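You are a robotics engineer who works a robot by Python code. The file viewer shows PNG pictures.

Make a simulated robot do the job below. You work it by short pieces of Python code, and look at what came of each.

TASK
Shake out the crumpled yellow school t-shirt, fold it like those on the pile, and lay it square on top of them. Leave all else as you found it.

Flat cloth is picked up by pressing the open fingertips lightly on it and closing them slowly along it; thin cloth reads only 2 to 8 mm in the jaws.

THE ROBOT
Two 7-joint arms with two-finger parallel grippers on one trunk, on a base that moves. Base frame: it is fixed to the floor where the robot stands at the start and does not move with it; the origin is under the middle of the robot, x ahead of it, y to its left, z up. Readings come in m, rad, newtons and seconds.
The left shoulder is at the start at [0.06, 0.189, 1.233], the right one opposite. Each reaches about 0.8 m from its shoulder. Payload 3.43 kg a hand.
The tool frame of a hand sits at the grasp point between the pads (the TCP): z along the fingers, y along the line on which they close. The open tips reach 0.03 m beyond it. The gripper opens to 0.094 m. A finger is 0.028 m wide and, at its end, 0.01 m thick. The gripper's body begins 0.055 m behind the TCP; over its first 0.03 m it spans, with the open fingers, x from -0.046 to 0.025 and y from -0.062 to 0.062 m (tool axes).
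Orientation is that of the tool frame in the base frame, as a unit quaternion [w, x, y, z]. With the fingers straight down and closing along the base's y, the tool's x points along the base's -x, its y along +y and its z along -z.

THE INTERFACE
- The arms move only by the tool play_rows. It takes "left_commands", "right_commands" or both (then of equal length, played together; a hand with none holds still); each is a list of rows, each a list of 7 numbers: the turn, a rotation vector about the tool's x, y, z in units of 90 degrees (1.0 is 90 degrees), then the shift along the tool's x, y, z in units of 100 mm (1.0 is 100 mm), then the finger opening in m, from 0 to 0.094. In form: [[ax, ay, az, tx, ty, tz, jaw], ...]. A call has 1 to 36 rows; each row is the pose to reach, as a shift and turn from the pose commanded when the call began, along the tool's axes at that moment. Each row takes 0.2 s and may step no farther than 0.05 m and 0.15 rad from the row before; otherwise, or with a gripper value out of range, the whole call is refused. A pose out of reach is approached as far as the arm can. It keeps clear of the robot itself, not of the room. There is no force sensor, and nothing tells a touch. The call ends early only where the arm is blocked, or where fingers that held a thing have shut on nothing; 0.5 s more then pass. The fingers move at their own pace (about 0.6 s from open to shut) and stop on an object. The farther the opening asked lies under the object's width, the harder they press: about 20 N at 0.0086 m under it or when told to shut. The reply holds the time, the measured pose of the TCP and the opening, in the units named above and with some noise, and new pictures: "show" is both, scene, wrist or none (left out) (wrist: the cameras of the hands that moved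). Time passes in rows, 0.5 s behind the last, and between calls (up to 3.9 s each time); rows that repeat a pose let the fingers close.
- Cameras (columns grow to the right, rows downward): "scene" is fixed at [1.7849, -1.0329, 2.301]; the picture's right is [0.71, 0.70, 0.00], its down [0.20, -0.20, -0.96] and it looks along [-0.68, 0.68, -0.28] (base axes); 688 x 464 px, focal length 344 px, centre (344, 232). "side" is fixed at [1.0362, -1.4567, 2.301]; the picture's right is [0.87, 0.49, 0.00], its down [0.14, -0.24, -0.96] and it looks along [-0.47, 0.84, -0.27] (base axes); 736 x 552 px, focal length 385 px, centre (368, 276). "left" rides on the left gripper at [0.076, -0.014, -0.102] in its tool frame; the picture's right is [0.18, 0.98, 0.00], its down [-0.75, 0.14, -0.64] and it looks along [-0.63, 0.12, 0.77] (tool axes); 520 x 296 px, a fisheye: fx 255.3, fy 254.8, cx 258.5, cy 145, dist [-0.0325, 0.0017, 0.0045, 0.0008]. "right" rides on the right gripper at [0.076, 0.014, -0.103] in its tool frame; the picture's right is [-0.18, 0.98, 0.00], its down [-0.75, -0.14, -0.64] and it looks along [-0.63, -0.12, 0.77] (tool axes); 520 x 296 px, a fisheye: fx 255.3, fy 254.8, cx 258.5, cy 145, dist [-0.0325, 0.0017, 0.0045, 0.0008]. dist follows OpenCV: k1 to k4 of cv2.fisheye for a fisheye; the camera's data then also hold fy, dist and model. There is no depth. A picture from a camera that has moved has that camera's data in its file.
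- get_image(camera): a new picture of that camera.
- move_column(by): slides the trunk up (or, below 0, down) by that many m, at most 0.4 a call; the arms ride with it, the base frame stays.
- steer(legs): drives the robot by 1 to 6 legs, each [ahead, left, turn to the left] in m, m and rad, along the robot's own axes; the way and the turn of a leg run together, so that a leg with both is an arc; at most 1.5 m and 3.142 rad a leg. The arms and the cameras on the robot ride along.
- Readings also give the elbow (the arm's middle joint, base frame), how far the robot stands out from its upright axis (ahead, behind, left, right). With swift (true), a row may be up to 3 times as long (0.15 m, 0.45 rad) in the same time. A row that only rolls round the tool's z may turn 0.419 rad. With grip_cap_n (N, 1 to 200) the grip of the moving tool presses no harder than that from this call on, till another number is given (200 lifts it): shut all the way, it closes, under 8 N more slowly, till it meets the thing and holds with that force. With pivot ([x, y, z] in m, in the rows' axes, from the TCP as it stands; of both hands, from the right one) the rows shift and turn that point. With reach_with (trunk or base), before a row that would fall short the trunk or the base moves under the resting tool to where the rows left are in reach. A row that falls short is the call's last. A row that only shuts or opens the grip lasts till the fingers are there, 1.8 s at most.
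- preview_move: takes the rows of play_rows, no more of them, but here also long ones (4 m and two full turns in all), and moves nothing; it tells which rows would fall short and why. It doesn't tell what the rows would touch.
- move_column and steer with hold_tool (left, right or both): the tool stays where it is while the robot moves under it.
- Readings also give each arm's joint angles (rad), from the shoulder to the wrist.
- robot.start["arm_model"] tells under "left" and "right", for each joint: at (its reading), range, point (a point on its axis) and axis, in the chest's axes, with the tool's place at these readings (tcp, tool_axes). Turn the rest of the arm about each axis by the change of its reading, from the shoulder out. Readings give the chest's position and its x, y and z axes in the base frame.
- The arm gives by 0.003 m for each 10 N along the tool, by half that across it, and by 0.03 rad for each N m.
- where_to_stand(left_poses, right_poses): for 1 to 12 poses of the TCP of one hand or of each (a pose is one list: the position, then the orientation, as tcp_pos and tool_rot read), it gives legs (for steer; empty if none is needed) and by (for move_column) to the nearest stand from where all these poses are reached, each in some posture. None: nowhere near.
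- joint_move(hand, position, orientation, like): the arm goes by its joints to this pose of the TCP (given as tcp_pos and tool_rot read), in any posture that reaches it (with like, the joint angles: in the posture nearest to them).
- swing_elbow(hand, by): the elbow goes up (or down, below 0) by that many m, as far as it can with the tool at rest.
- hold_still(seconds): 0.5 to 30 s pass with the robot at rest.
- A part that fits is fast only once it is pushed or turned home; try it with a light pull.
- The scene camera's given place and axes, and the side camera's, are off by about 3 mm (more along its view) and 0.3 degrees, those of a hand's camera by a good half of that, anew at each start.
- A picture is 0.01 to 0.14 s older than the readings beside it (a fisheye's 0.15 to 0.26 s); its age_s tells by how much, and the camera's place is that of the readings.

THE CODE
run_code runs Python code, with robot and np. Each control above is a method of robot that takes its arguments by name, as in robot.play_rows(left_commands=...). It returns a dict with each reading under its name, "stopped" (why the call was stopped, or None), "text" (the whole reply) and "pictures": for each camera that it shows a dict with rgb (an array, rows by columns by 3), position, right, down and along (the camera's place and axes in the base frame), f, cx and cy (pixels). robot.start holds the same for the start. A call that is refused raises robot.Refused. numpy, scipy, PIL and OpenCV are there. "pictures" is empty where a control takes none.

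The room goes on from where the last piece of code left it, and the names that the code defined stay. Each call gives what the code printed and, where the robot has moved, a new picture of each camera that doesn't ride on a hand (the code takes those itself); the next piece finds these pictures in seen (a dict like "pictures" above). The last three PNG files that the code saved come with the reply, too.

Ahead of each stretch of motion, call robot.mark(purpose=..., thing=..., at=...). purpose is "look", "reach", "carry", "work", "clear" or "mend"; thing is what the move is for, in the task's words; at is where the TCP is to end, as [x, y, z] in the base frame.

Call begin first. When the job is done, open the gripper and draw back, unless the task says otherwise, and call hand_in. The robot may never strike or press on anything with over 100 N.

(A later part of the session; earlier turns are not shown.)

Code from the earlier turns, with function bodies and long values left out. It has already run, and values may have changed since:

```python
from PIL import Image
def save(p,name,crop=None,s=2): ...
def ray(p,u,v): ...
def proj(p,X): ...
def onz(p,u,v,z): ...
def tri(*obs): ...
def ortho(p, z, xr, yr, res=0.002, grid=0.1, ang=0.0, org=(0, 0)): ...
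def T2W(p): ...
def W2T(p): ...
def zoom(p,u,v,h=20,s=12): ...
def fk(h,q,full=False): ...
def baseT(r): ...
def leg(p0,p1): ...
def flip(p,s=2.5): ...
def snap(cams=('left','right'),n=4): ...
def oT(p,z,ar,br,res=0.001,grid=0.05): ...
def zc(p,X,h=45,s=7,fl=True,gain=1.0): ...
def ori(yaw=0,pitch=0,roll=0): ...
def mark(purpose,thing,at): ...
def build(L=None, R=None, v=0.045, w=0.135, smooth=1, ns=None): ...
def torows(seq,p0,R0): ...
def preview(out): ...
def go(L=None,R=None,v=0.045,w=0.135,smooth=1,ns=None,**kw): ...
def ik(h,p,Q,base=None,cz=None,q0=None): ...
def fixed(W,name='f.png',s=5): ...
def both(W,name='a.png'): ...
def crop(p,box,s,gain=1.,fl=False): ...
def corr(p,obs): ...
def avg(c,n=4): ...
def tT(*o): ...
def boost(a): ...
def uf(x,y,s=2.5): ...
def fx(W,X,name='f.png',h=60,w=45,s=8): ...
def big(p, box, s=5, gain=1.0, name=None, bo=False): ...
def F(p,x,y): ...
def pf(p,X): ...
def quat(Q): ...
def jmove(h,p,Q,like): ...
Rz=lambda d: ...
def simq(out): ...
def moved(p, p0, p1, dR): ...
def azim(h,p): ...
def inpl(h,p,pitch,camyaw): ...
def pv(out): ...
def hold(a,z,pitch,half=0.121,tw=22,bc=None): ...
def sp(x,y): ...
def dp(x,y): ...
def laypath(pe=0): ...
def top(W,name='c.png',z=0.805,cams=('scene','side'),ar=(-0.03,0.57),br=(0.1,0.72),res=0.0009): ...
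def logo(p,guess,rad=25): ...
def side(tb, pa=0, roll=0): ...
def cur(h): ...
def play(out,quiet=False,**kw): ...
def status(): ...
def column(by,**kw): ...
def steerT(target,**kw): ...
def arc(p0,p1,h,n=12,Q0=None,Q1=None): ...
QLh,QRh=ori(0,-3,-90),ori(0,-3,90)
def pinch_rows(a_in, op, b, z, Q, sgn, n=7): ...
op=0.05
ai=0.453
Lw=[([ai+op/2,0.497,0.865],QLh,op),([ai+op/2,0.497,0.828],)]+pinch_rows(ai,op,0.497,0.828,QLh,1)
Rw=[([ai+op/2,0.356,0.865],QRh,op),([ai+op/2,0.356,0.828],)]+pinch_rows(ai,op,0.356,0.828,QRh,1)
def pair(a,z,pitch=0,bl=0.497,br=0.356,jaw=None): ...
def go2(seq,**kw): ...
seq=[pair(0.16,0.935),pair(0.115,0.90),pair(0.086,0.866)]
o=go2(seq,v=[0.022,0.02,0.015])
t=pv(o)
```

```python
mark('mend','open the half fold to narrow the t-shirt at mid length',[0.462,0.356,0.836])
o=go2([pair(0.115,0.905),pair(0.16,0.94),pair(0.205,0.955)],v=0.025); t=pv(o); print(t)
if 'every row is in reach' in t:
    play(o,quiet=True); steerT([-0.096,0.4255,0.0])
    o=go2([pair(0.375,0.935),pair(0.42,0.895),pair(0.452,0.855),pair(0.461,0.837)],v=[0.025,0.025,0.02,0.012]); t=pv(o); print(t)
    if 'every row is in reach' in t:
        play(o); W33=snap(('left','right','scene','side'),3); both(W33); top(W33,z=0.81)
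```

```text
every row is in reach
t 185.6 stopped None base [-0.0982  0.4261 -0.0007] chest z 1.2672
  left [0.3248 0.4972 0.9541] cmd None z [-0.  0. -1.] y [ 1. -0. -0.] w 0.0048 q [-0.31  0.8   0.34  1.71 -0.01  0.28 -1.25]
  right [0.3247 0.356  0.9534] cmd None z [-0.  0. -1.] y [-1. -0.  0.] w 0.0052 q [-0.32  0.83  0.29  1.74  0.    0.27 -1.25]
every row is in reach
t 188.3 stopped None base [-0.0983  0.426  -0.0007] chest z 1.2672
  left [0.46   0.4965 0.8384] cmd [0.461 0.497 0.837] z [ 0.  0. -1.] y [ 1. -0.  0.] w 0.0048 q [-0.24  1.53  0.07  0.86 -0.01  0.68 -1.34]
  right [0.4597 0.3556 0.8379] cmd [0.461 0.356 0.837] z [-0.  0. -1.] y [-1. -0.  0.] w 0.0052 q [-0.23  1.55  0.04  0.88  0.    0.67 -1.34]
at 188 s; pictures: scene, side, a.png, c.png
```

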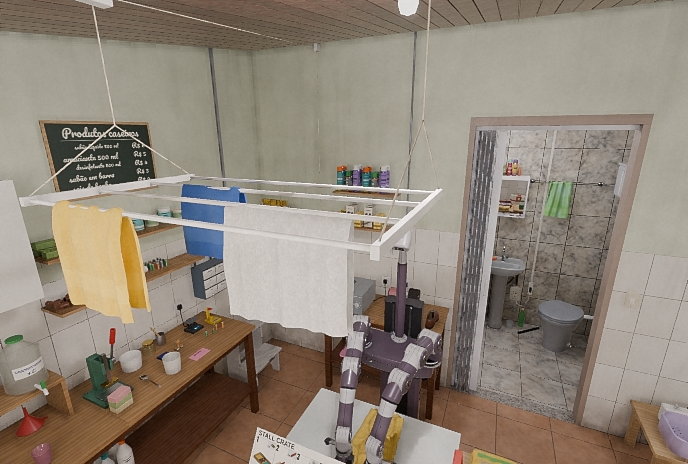

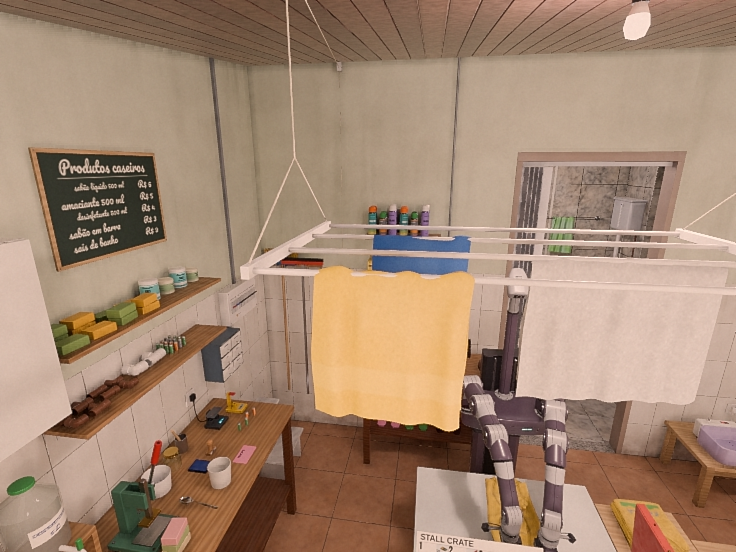

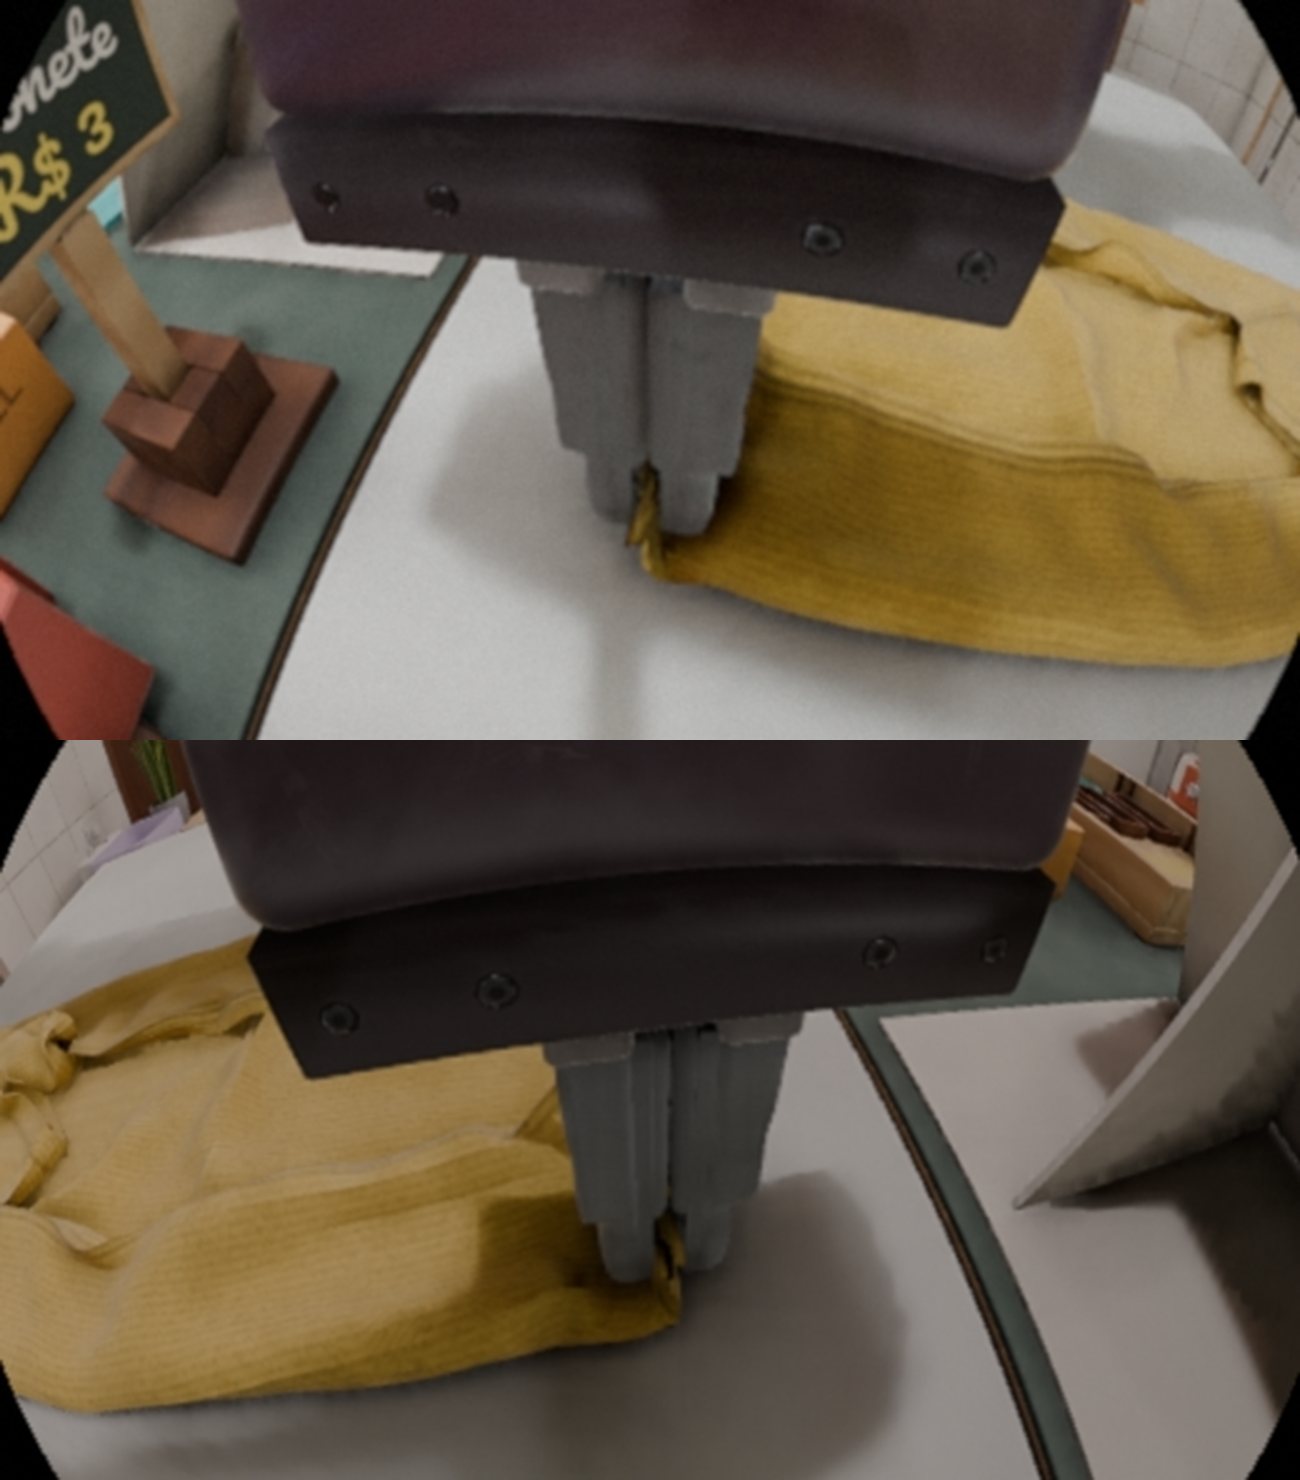

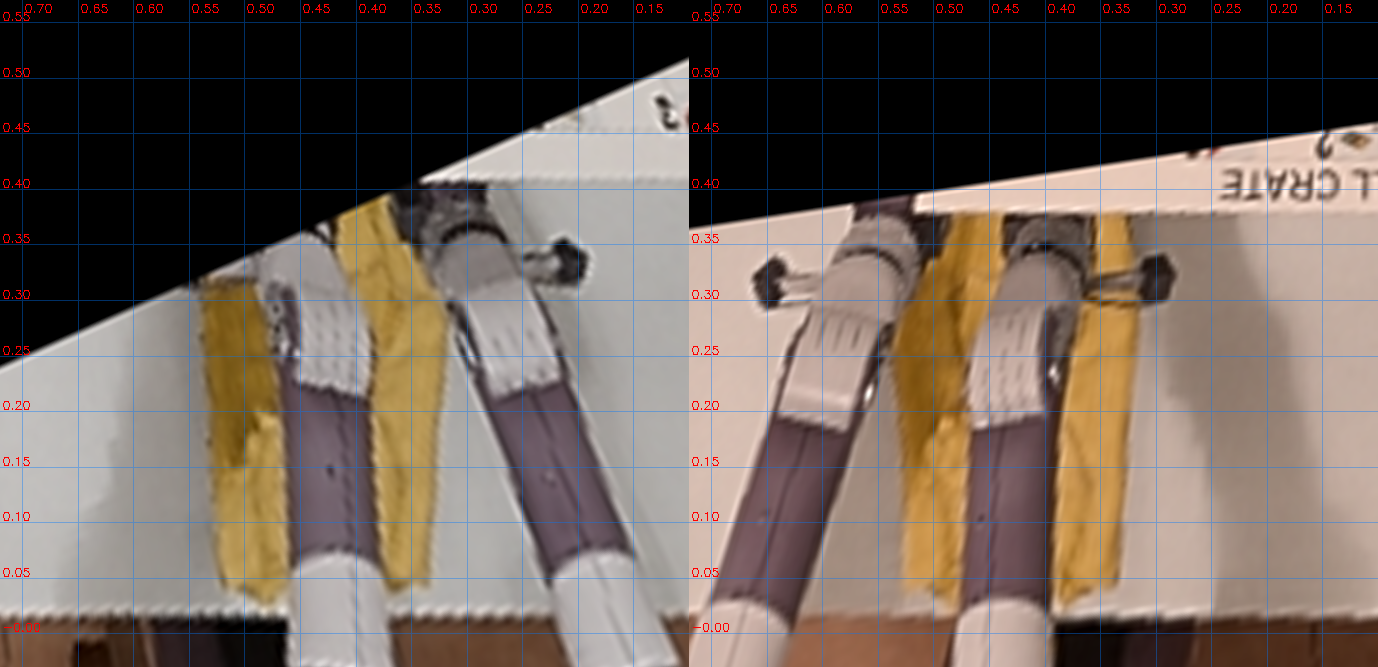

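```python
mark('mend','flaps of the t-shirt at mid length',[0.275,0.485,0.836])
Lw=[([0.474,0.497,0.84],None,0.028),([0.476,0.497,0.875],None,0.036),([0.27,0.49,0.90],ori(),0.04)]
Rw=[([0.474,0.356,0.84],None,0.028),([0.476,0.35,0.875],None,0.036),([0.27,0.30,0.92],ori(),0.04)]
o=build(Lw,Rw,v=[0.005,0.018,0.035]); t=pv(o); print(t)
if 'every row is in reach' in t:
    play(o); W34=snap(('left','right','scene','side'),3); both(W34); top(W34,z=0.81); top(W34,'b.png',z=0.81,cams=('left','right'),ar=(0.18,0.53),br=(0.26,0.6),res=0.0005)
```

```text
every row is in reach
t 192.5 stopped None base [-0.0983  0.426  -0.0007] chest z 1.2668
  left [0.2688 0.4896 0.9001] cmd [0.27 0.49 0.9 ] z [ 0. -0. -1.] y [ 0.  1. -0.] w 0.0396 q [-0.38  0.85  0.49  1.74 -0.02  0.05  0.39]
  right [0.2688 0.2995 0.9208] cmd [0.27 0.3  0.92] z [ 0.  0. -1.] y [0. 1. 0.] w 0.0392 q [-0.2   0.78  0.48  1.86 -0.09  0.02  0.3 ]
at 193 s; pictures: scene, side, a.png, c.png, b.png
```

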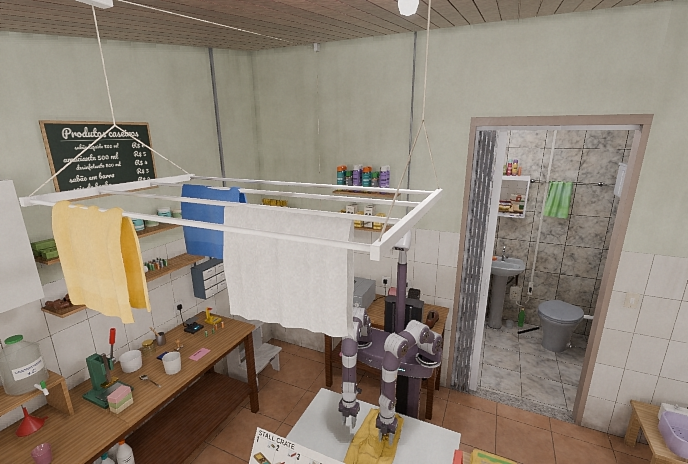

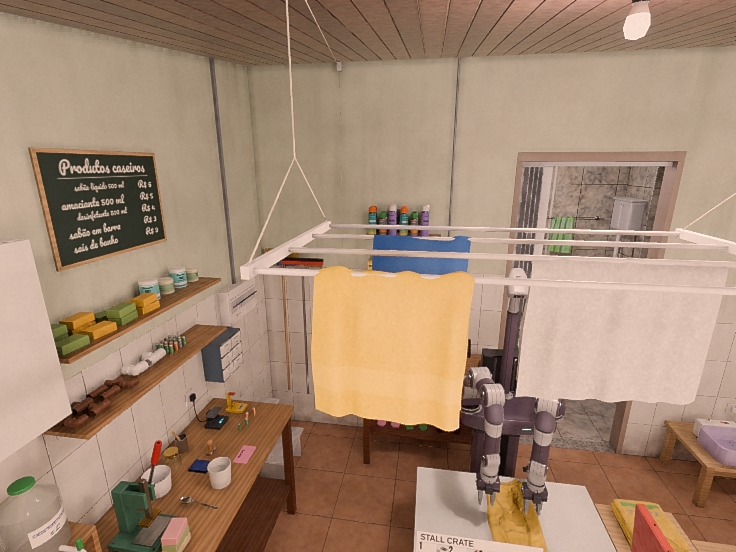

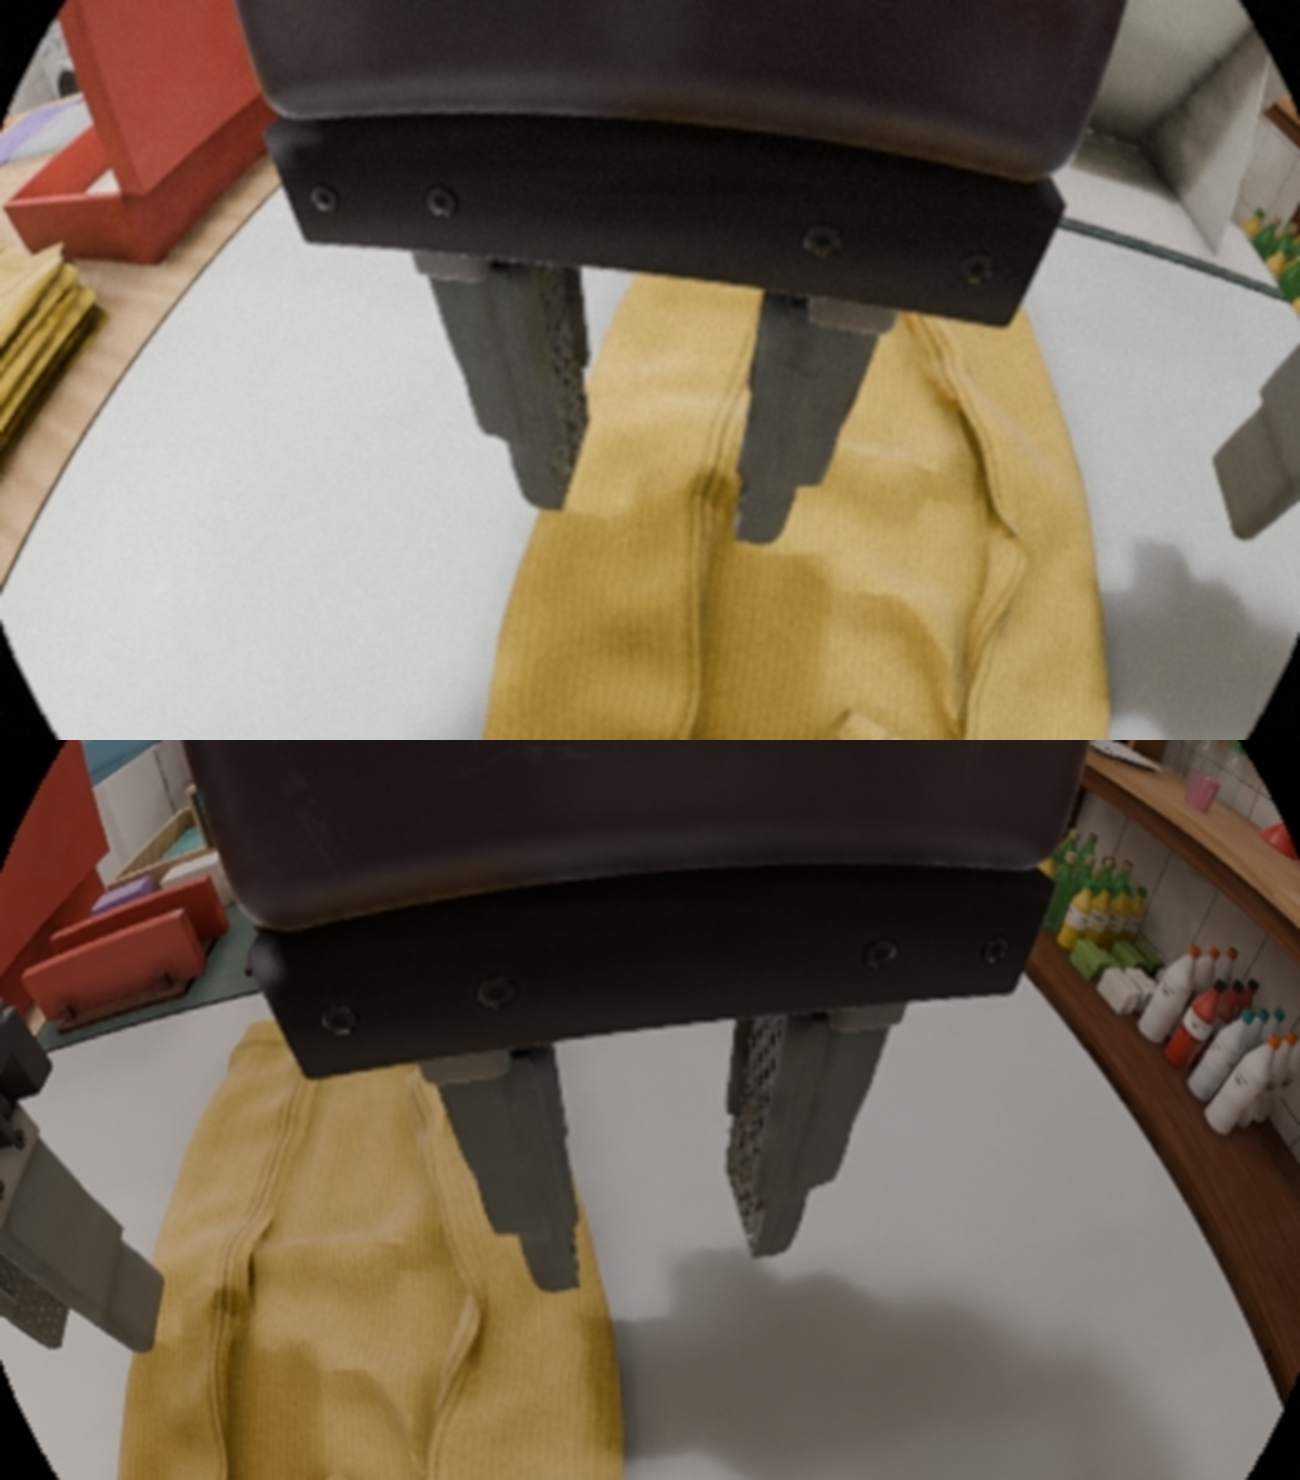

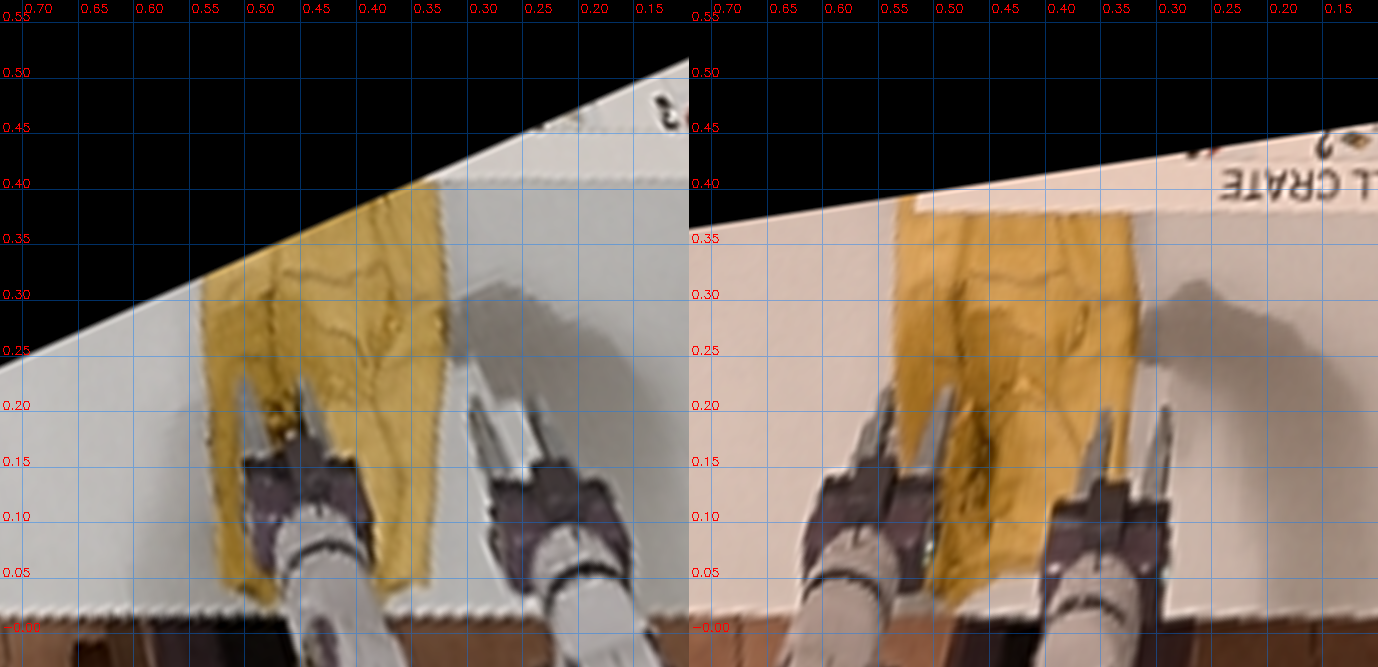

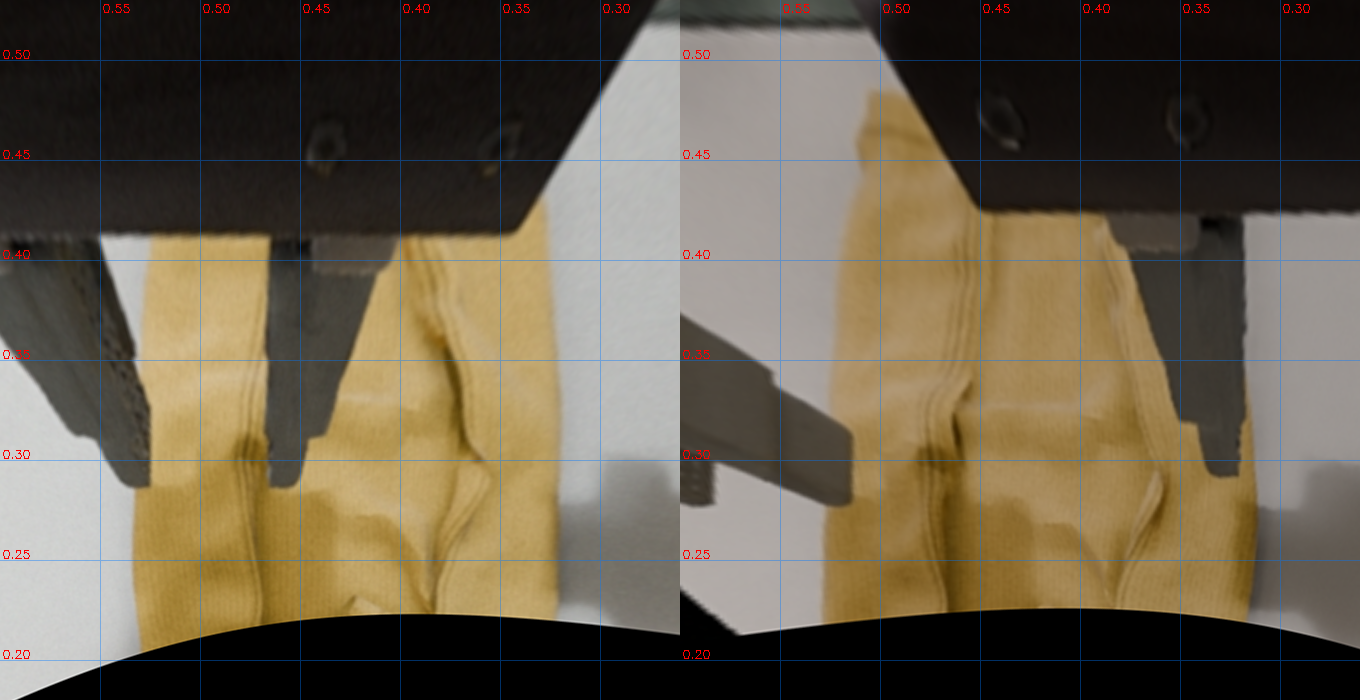

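```python
def pinch_b(b_fix,op,a,z,sgn,n=5):
    return [([a,b_fix+sgn*j/2,z],None,j) for j in np.linspace(op,0.008,n)[1:]]+[(None,None,0.0),(None,None,0.0)]
op=0.035
Lw=[([0.272,0.497-op/2,0.86],None,op),([0.272,0.497-op/2,0.8345],)]+pinch_b(0.497,op,0.272,0.8345,-1)+[([0.272,0.482,0.848],),([0.272,0.466,0.843],)]
o=build(L=Lw,v=[0.025,0.013]+[.04]*6+[0.009,0.008],smooth=0); t=pv(o); print(t)
if 'every row is in reach' in t:
    play(o); W35=snap(('left','right','scene','side'),3); both(W35); top(W35,z=0.81); top(W35,'b.png',z=0.81,cams=('left','right'),ar=(0.18,0.53),br=(0.26,0.6),res=0.0005)
```

```text
every row is in reach
t 196.6 stopped None base [-0.0983  0.426  -0.0007] chest z 1.2668
  left [0.2707 0.4661 0.8437] cmd [0.272 0.466 0.843] z [-0. -0. -1.] y [-0.  1. -0.] w 0.0024 q [-0.44  1.04  0.49  1.56  0.    0.05  0.44]
  right [0.2685 0.2994 0.9207] cmd [0.27 0.3  0.92] z [ 0.  0. -1.] y [0. 1. 0.] w 0.0392 q [-0.2   0.78  0.48  1.86 -0.09  0.02  0.29]
at 197 s; pictures: scene, side, a.png, c.png, b.png
```

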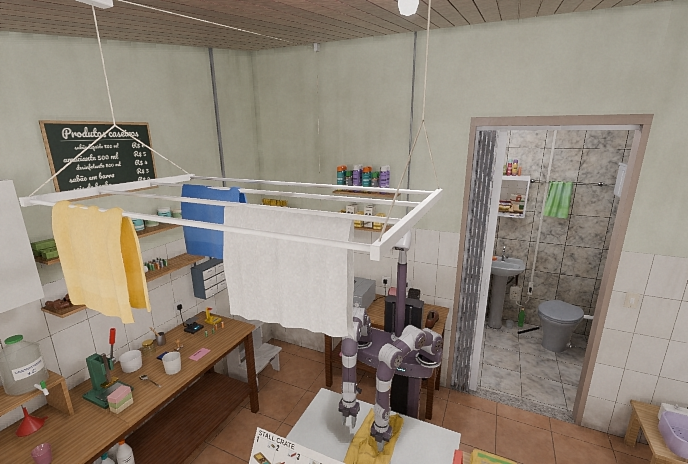

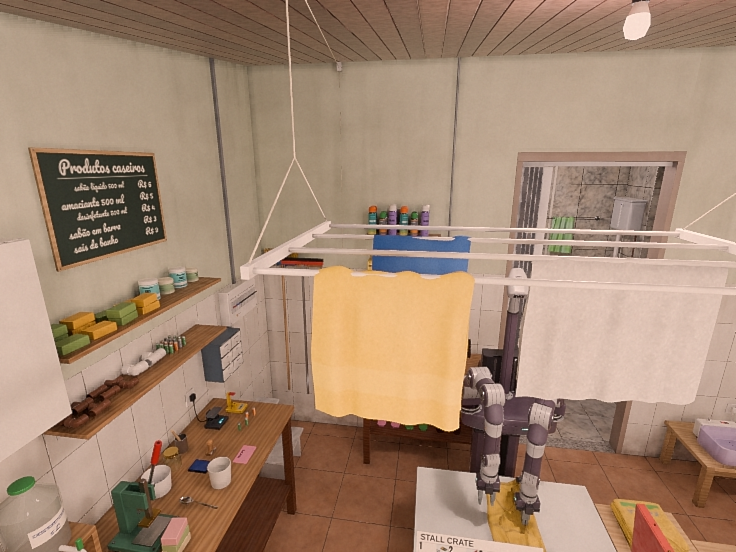

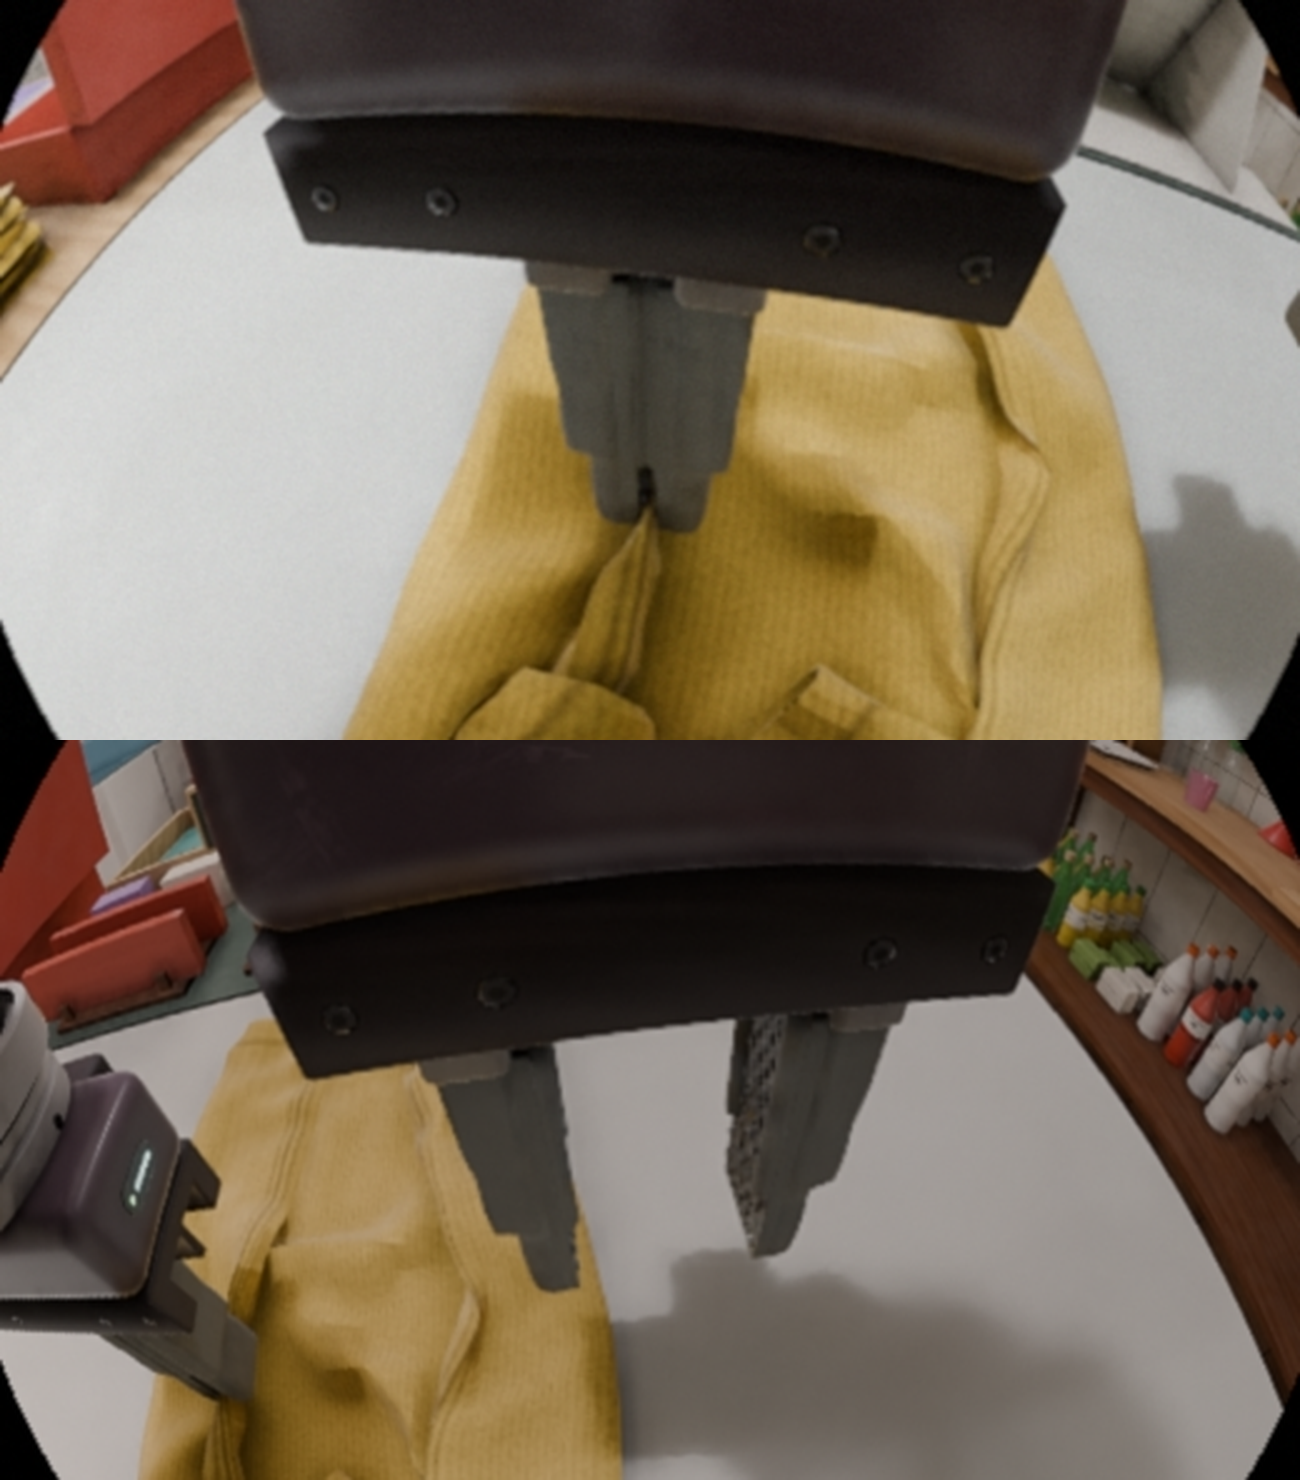

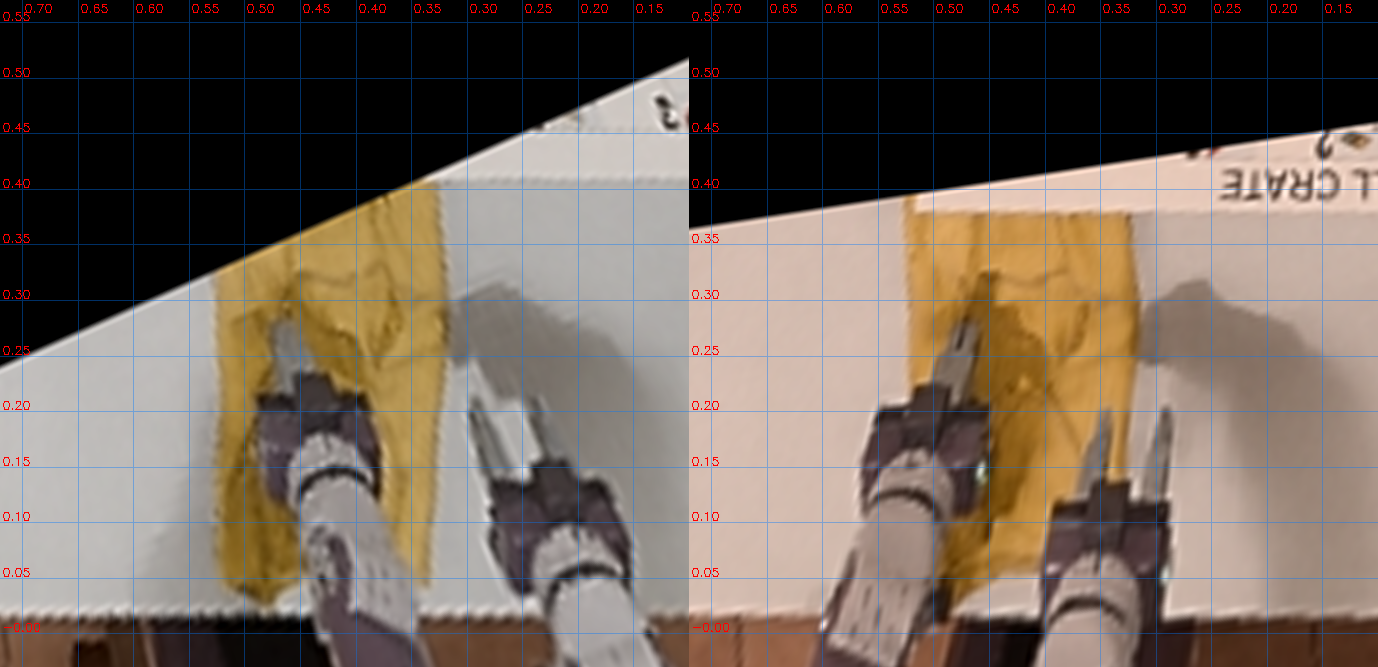

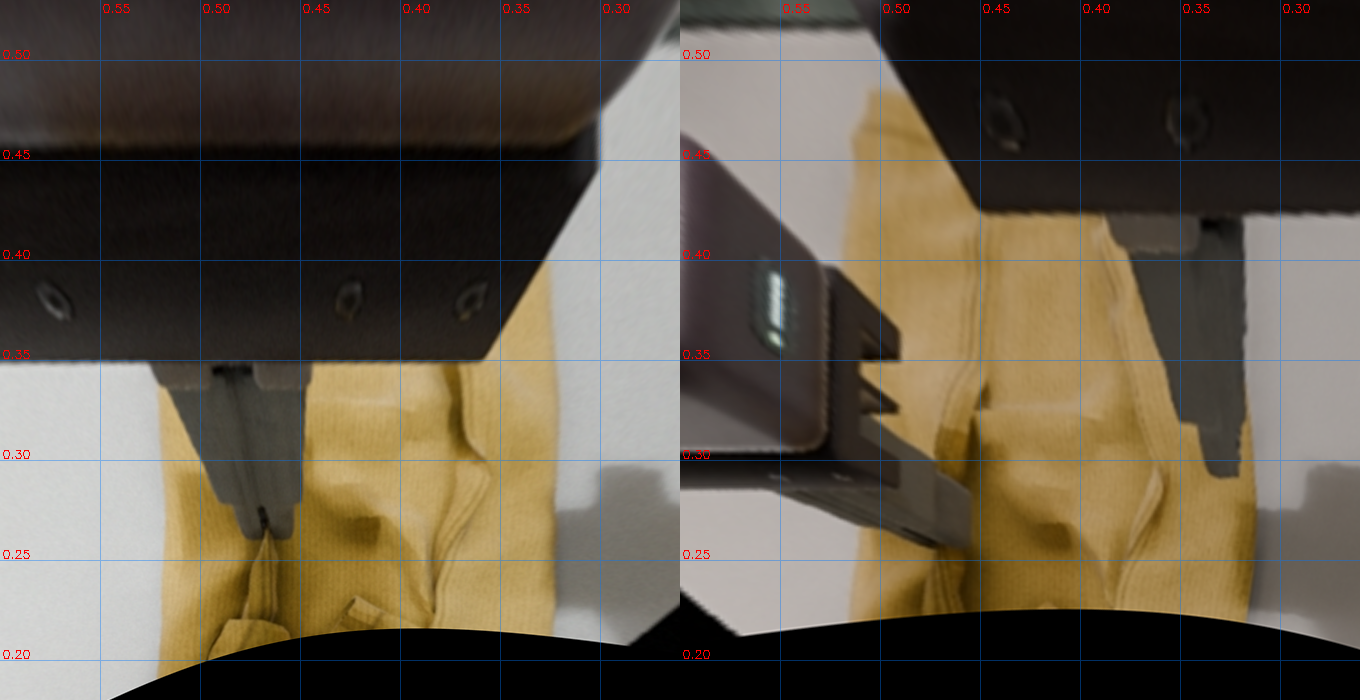

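```python
status()
```

```text
t 196.6 stopped None base [-0.0983  0.426  -0.0007] chest z 1.2668
  left [0.2707 0.4661 0.8437] cmd [0.272 0.466 0.843] z [-0. -0. -1.] y [-0.  1. -0.] w 0.0024 q [-0.44  1.04  0.49  1.56  0.    0.05  0.44]
  right [0.2685 0.2994 0.9207] cmd [0.27 0.3  0.92] z [ 0.  0. -1.] y [0. 1. 0.] w 0.0392 q [-0.2   0.78  0.48  1.86 -0.09  0.02  0.29]
at 197 s; pictures: none, as the robot has not moved
```

```python
W=snap(('left','right','scene','side'),4)
both(W,'a.png')
Image.open('a.png').resize((1040,1184),Image.BICUBIC).save('a.png')
top(W,'c.png',z=0.808,cams=('left','right'),ar=(-0.03,0.57),br=(0.22,0.62),res=0.0008)
top(W,'d.png',z=0.808)
```

```text
at 197 s; pictures: a.png, c.png, d.png
```

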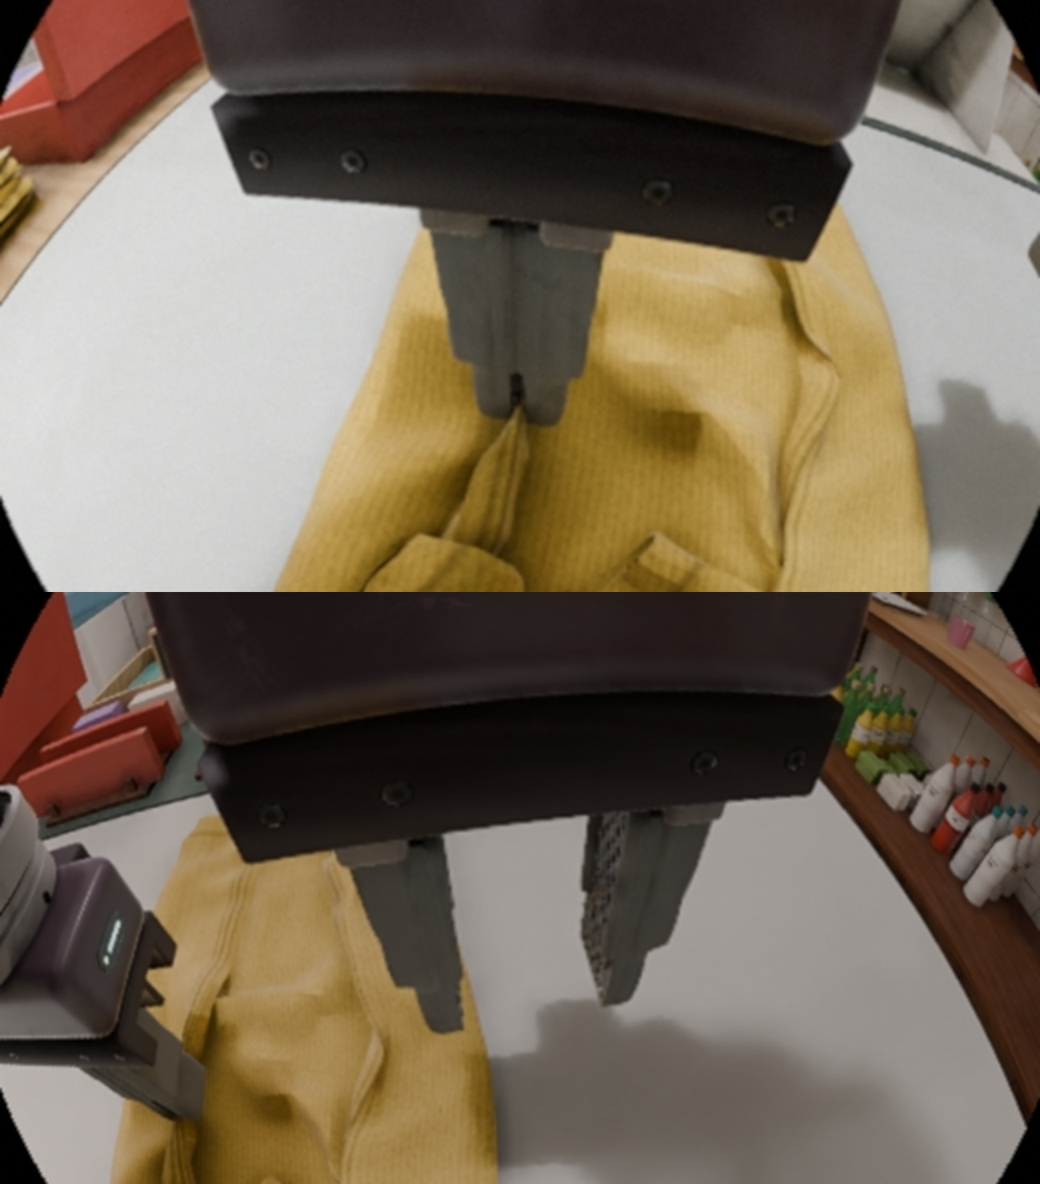

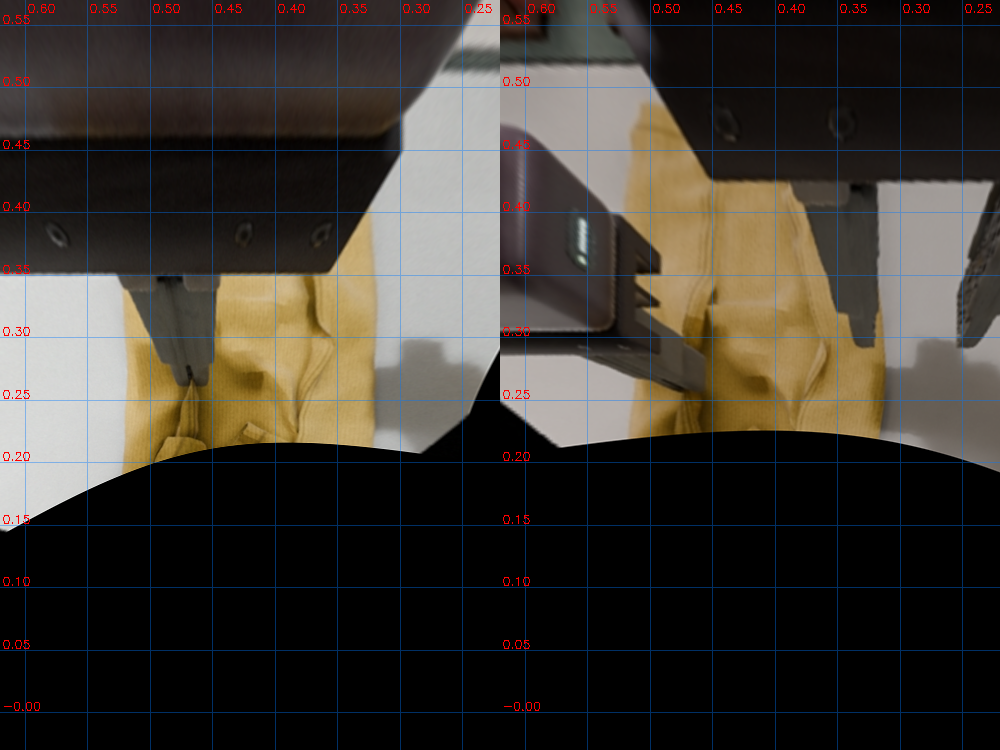

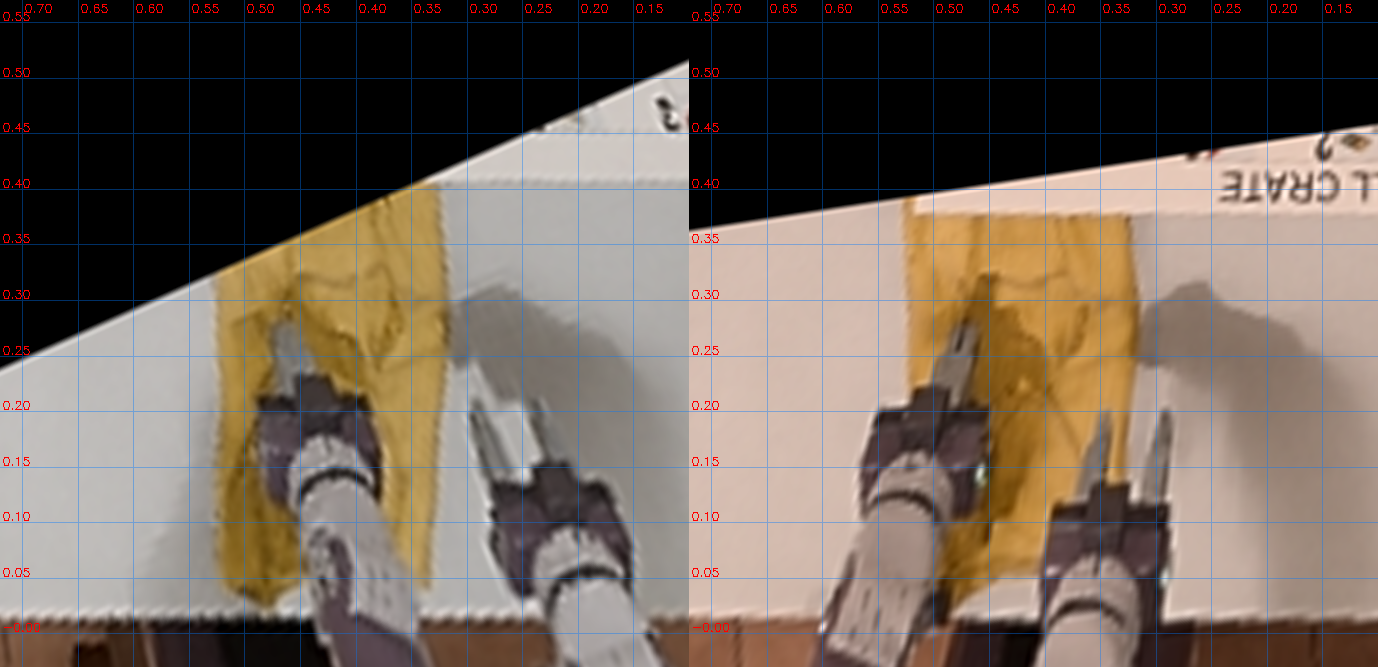

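```python
mark('clear','left side flap of the t-shirt',[0.44,0.55,0.93])
o=build(L=[([0.272,0.464,0.846],None,0.010),([0.272,0.460,0.847],None,0.018),([0.272,0.447,0.847],None,0.018),([0.272,0.436,0.850],None,0.018),([0.28,0.44,0.885],None,0.025),([0.33,0.49,0.925],ori(0,0,-35),0.04),([0.43,0.535,0.93],ori(0,0,-90),0.05)],
        R=[(None,None,None)]*5+[([0.272,0.315,0.915],None,0.035),([0.275,0.3645,0.885],None,0.035)],smooth=1)
print(len(o['left']),pv(o)[-400:])
```

```text
18 every row is in reach
at 197 s; pictures: scene, side
```

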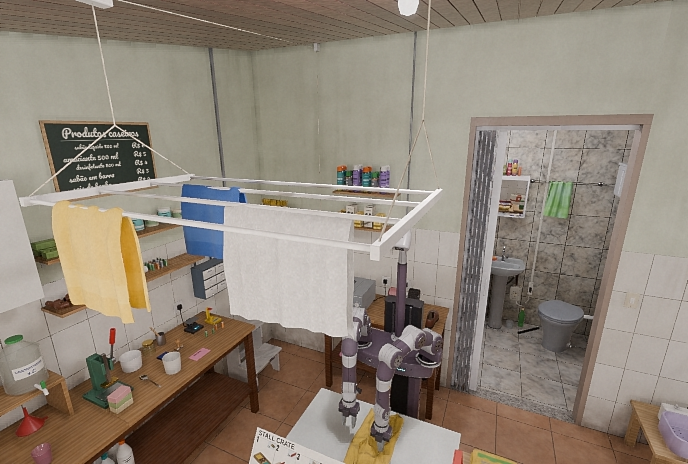

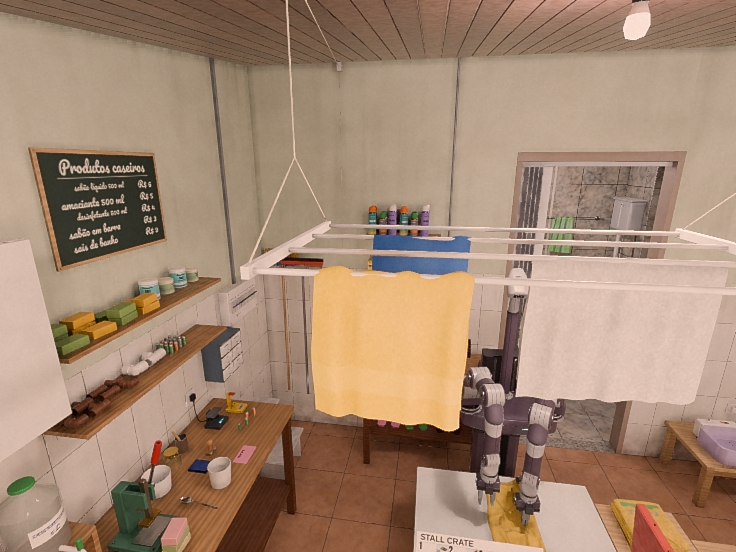

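```python
r=play(o)
W=snap(('left','right','scene','side'),4)
both(W,'a.png')
Image.open('a.png').resize((1040,1184),Image.BICUBIC).save('a.png')
top(W,'c.png',z=0.808,cams=('left','right'),ar=(0.1,0.57),br=(0.22,0.62),res=0.0006)
top(W,'d.png',z=0.808)
```

```text
t 201.0 stopped None base [-0.0983  0.426  -0.0007] chest z 1.2671
  left [0.4284 0.5367 0.9303] cmd [0.43  0.535 0.93 ] z [ 0.  0. -1.] y [1. 0. 0.] w 0.0496 q [-0.17  1.05  0.29  1.23 -0.01  0.56 -1.4 ]
  right [0.2736 0.3651 0.8858] cmd [0.275  0.3645 0.885 ] z [-0. -0. -1.] y [ 0.  1. -0.] w 0.0364 q [-0.39  0.97  0.36  1.77 -0.05  0.04  0.44]
at 201 s; pictures: scene, side, a.png, c.png, d.png
```

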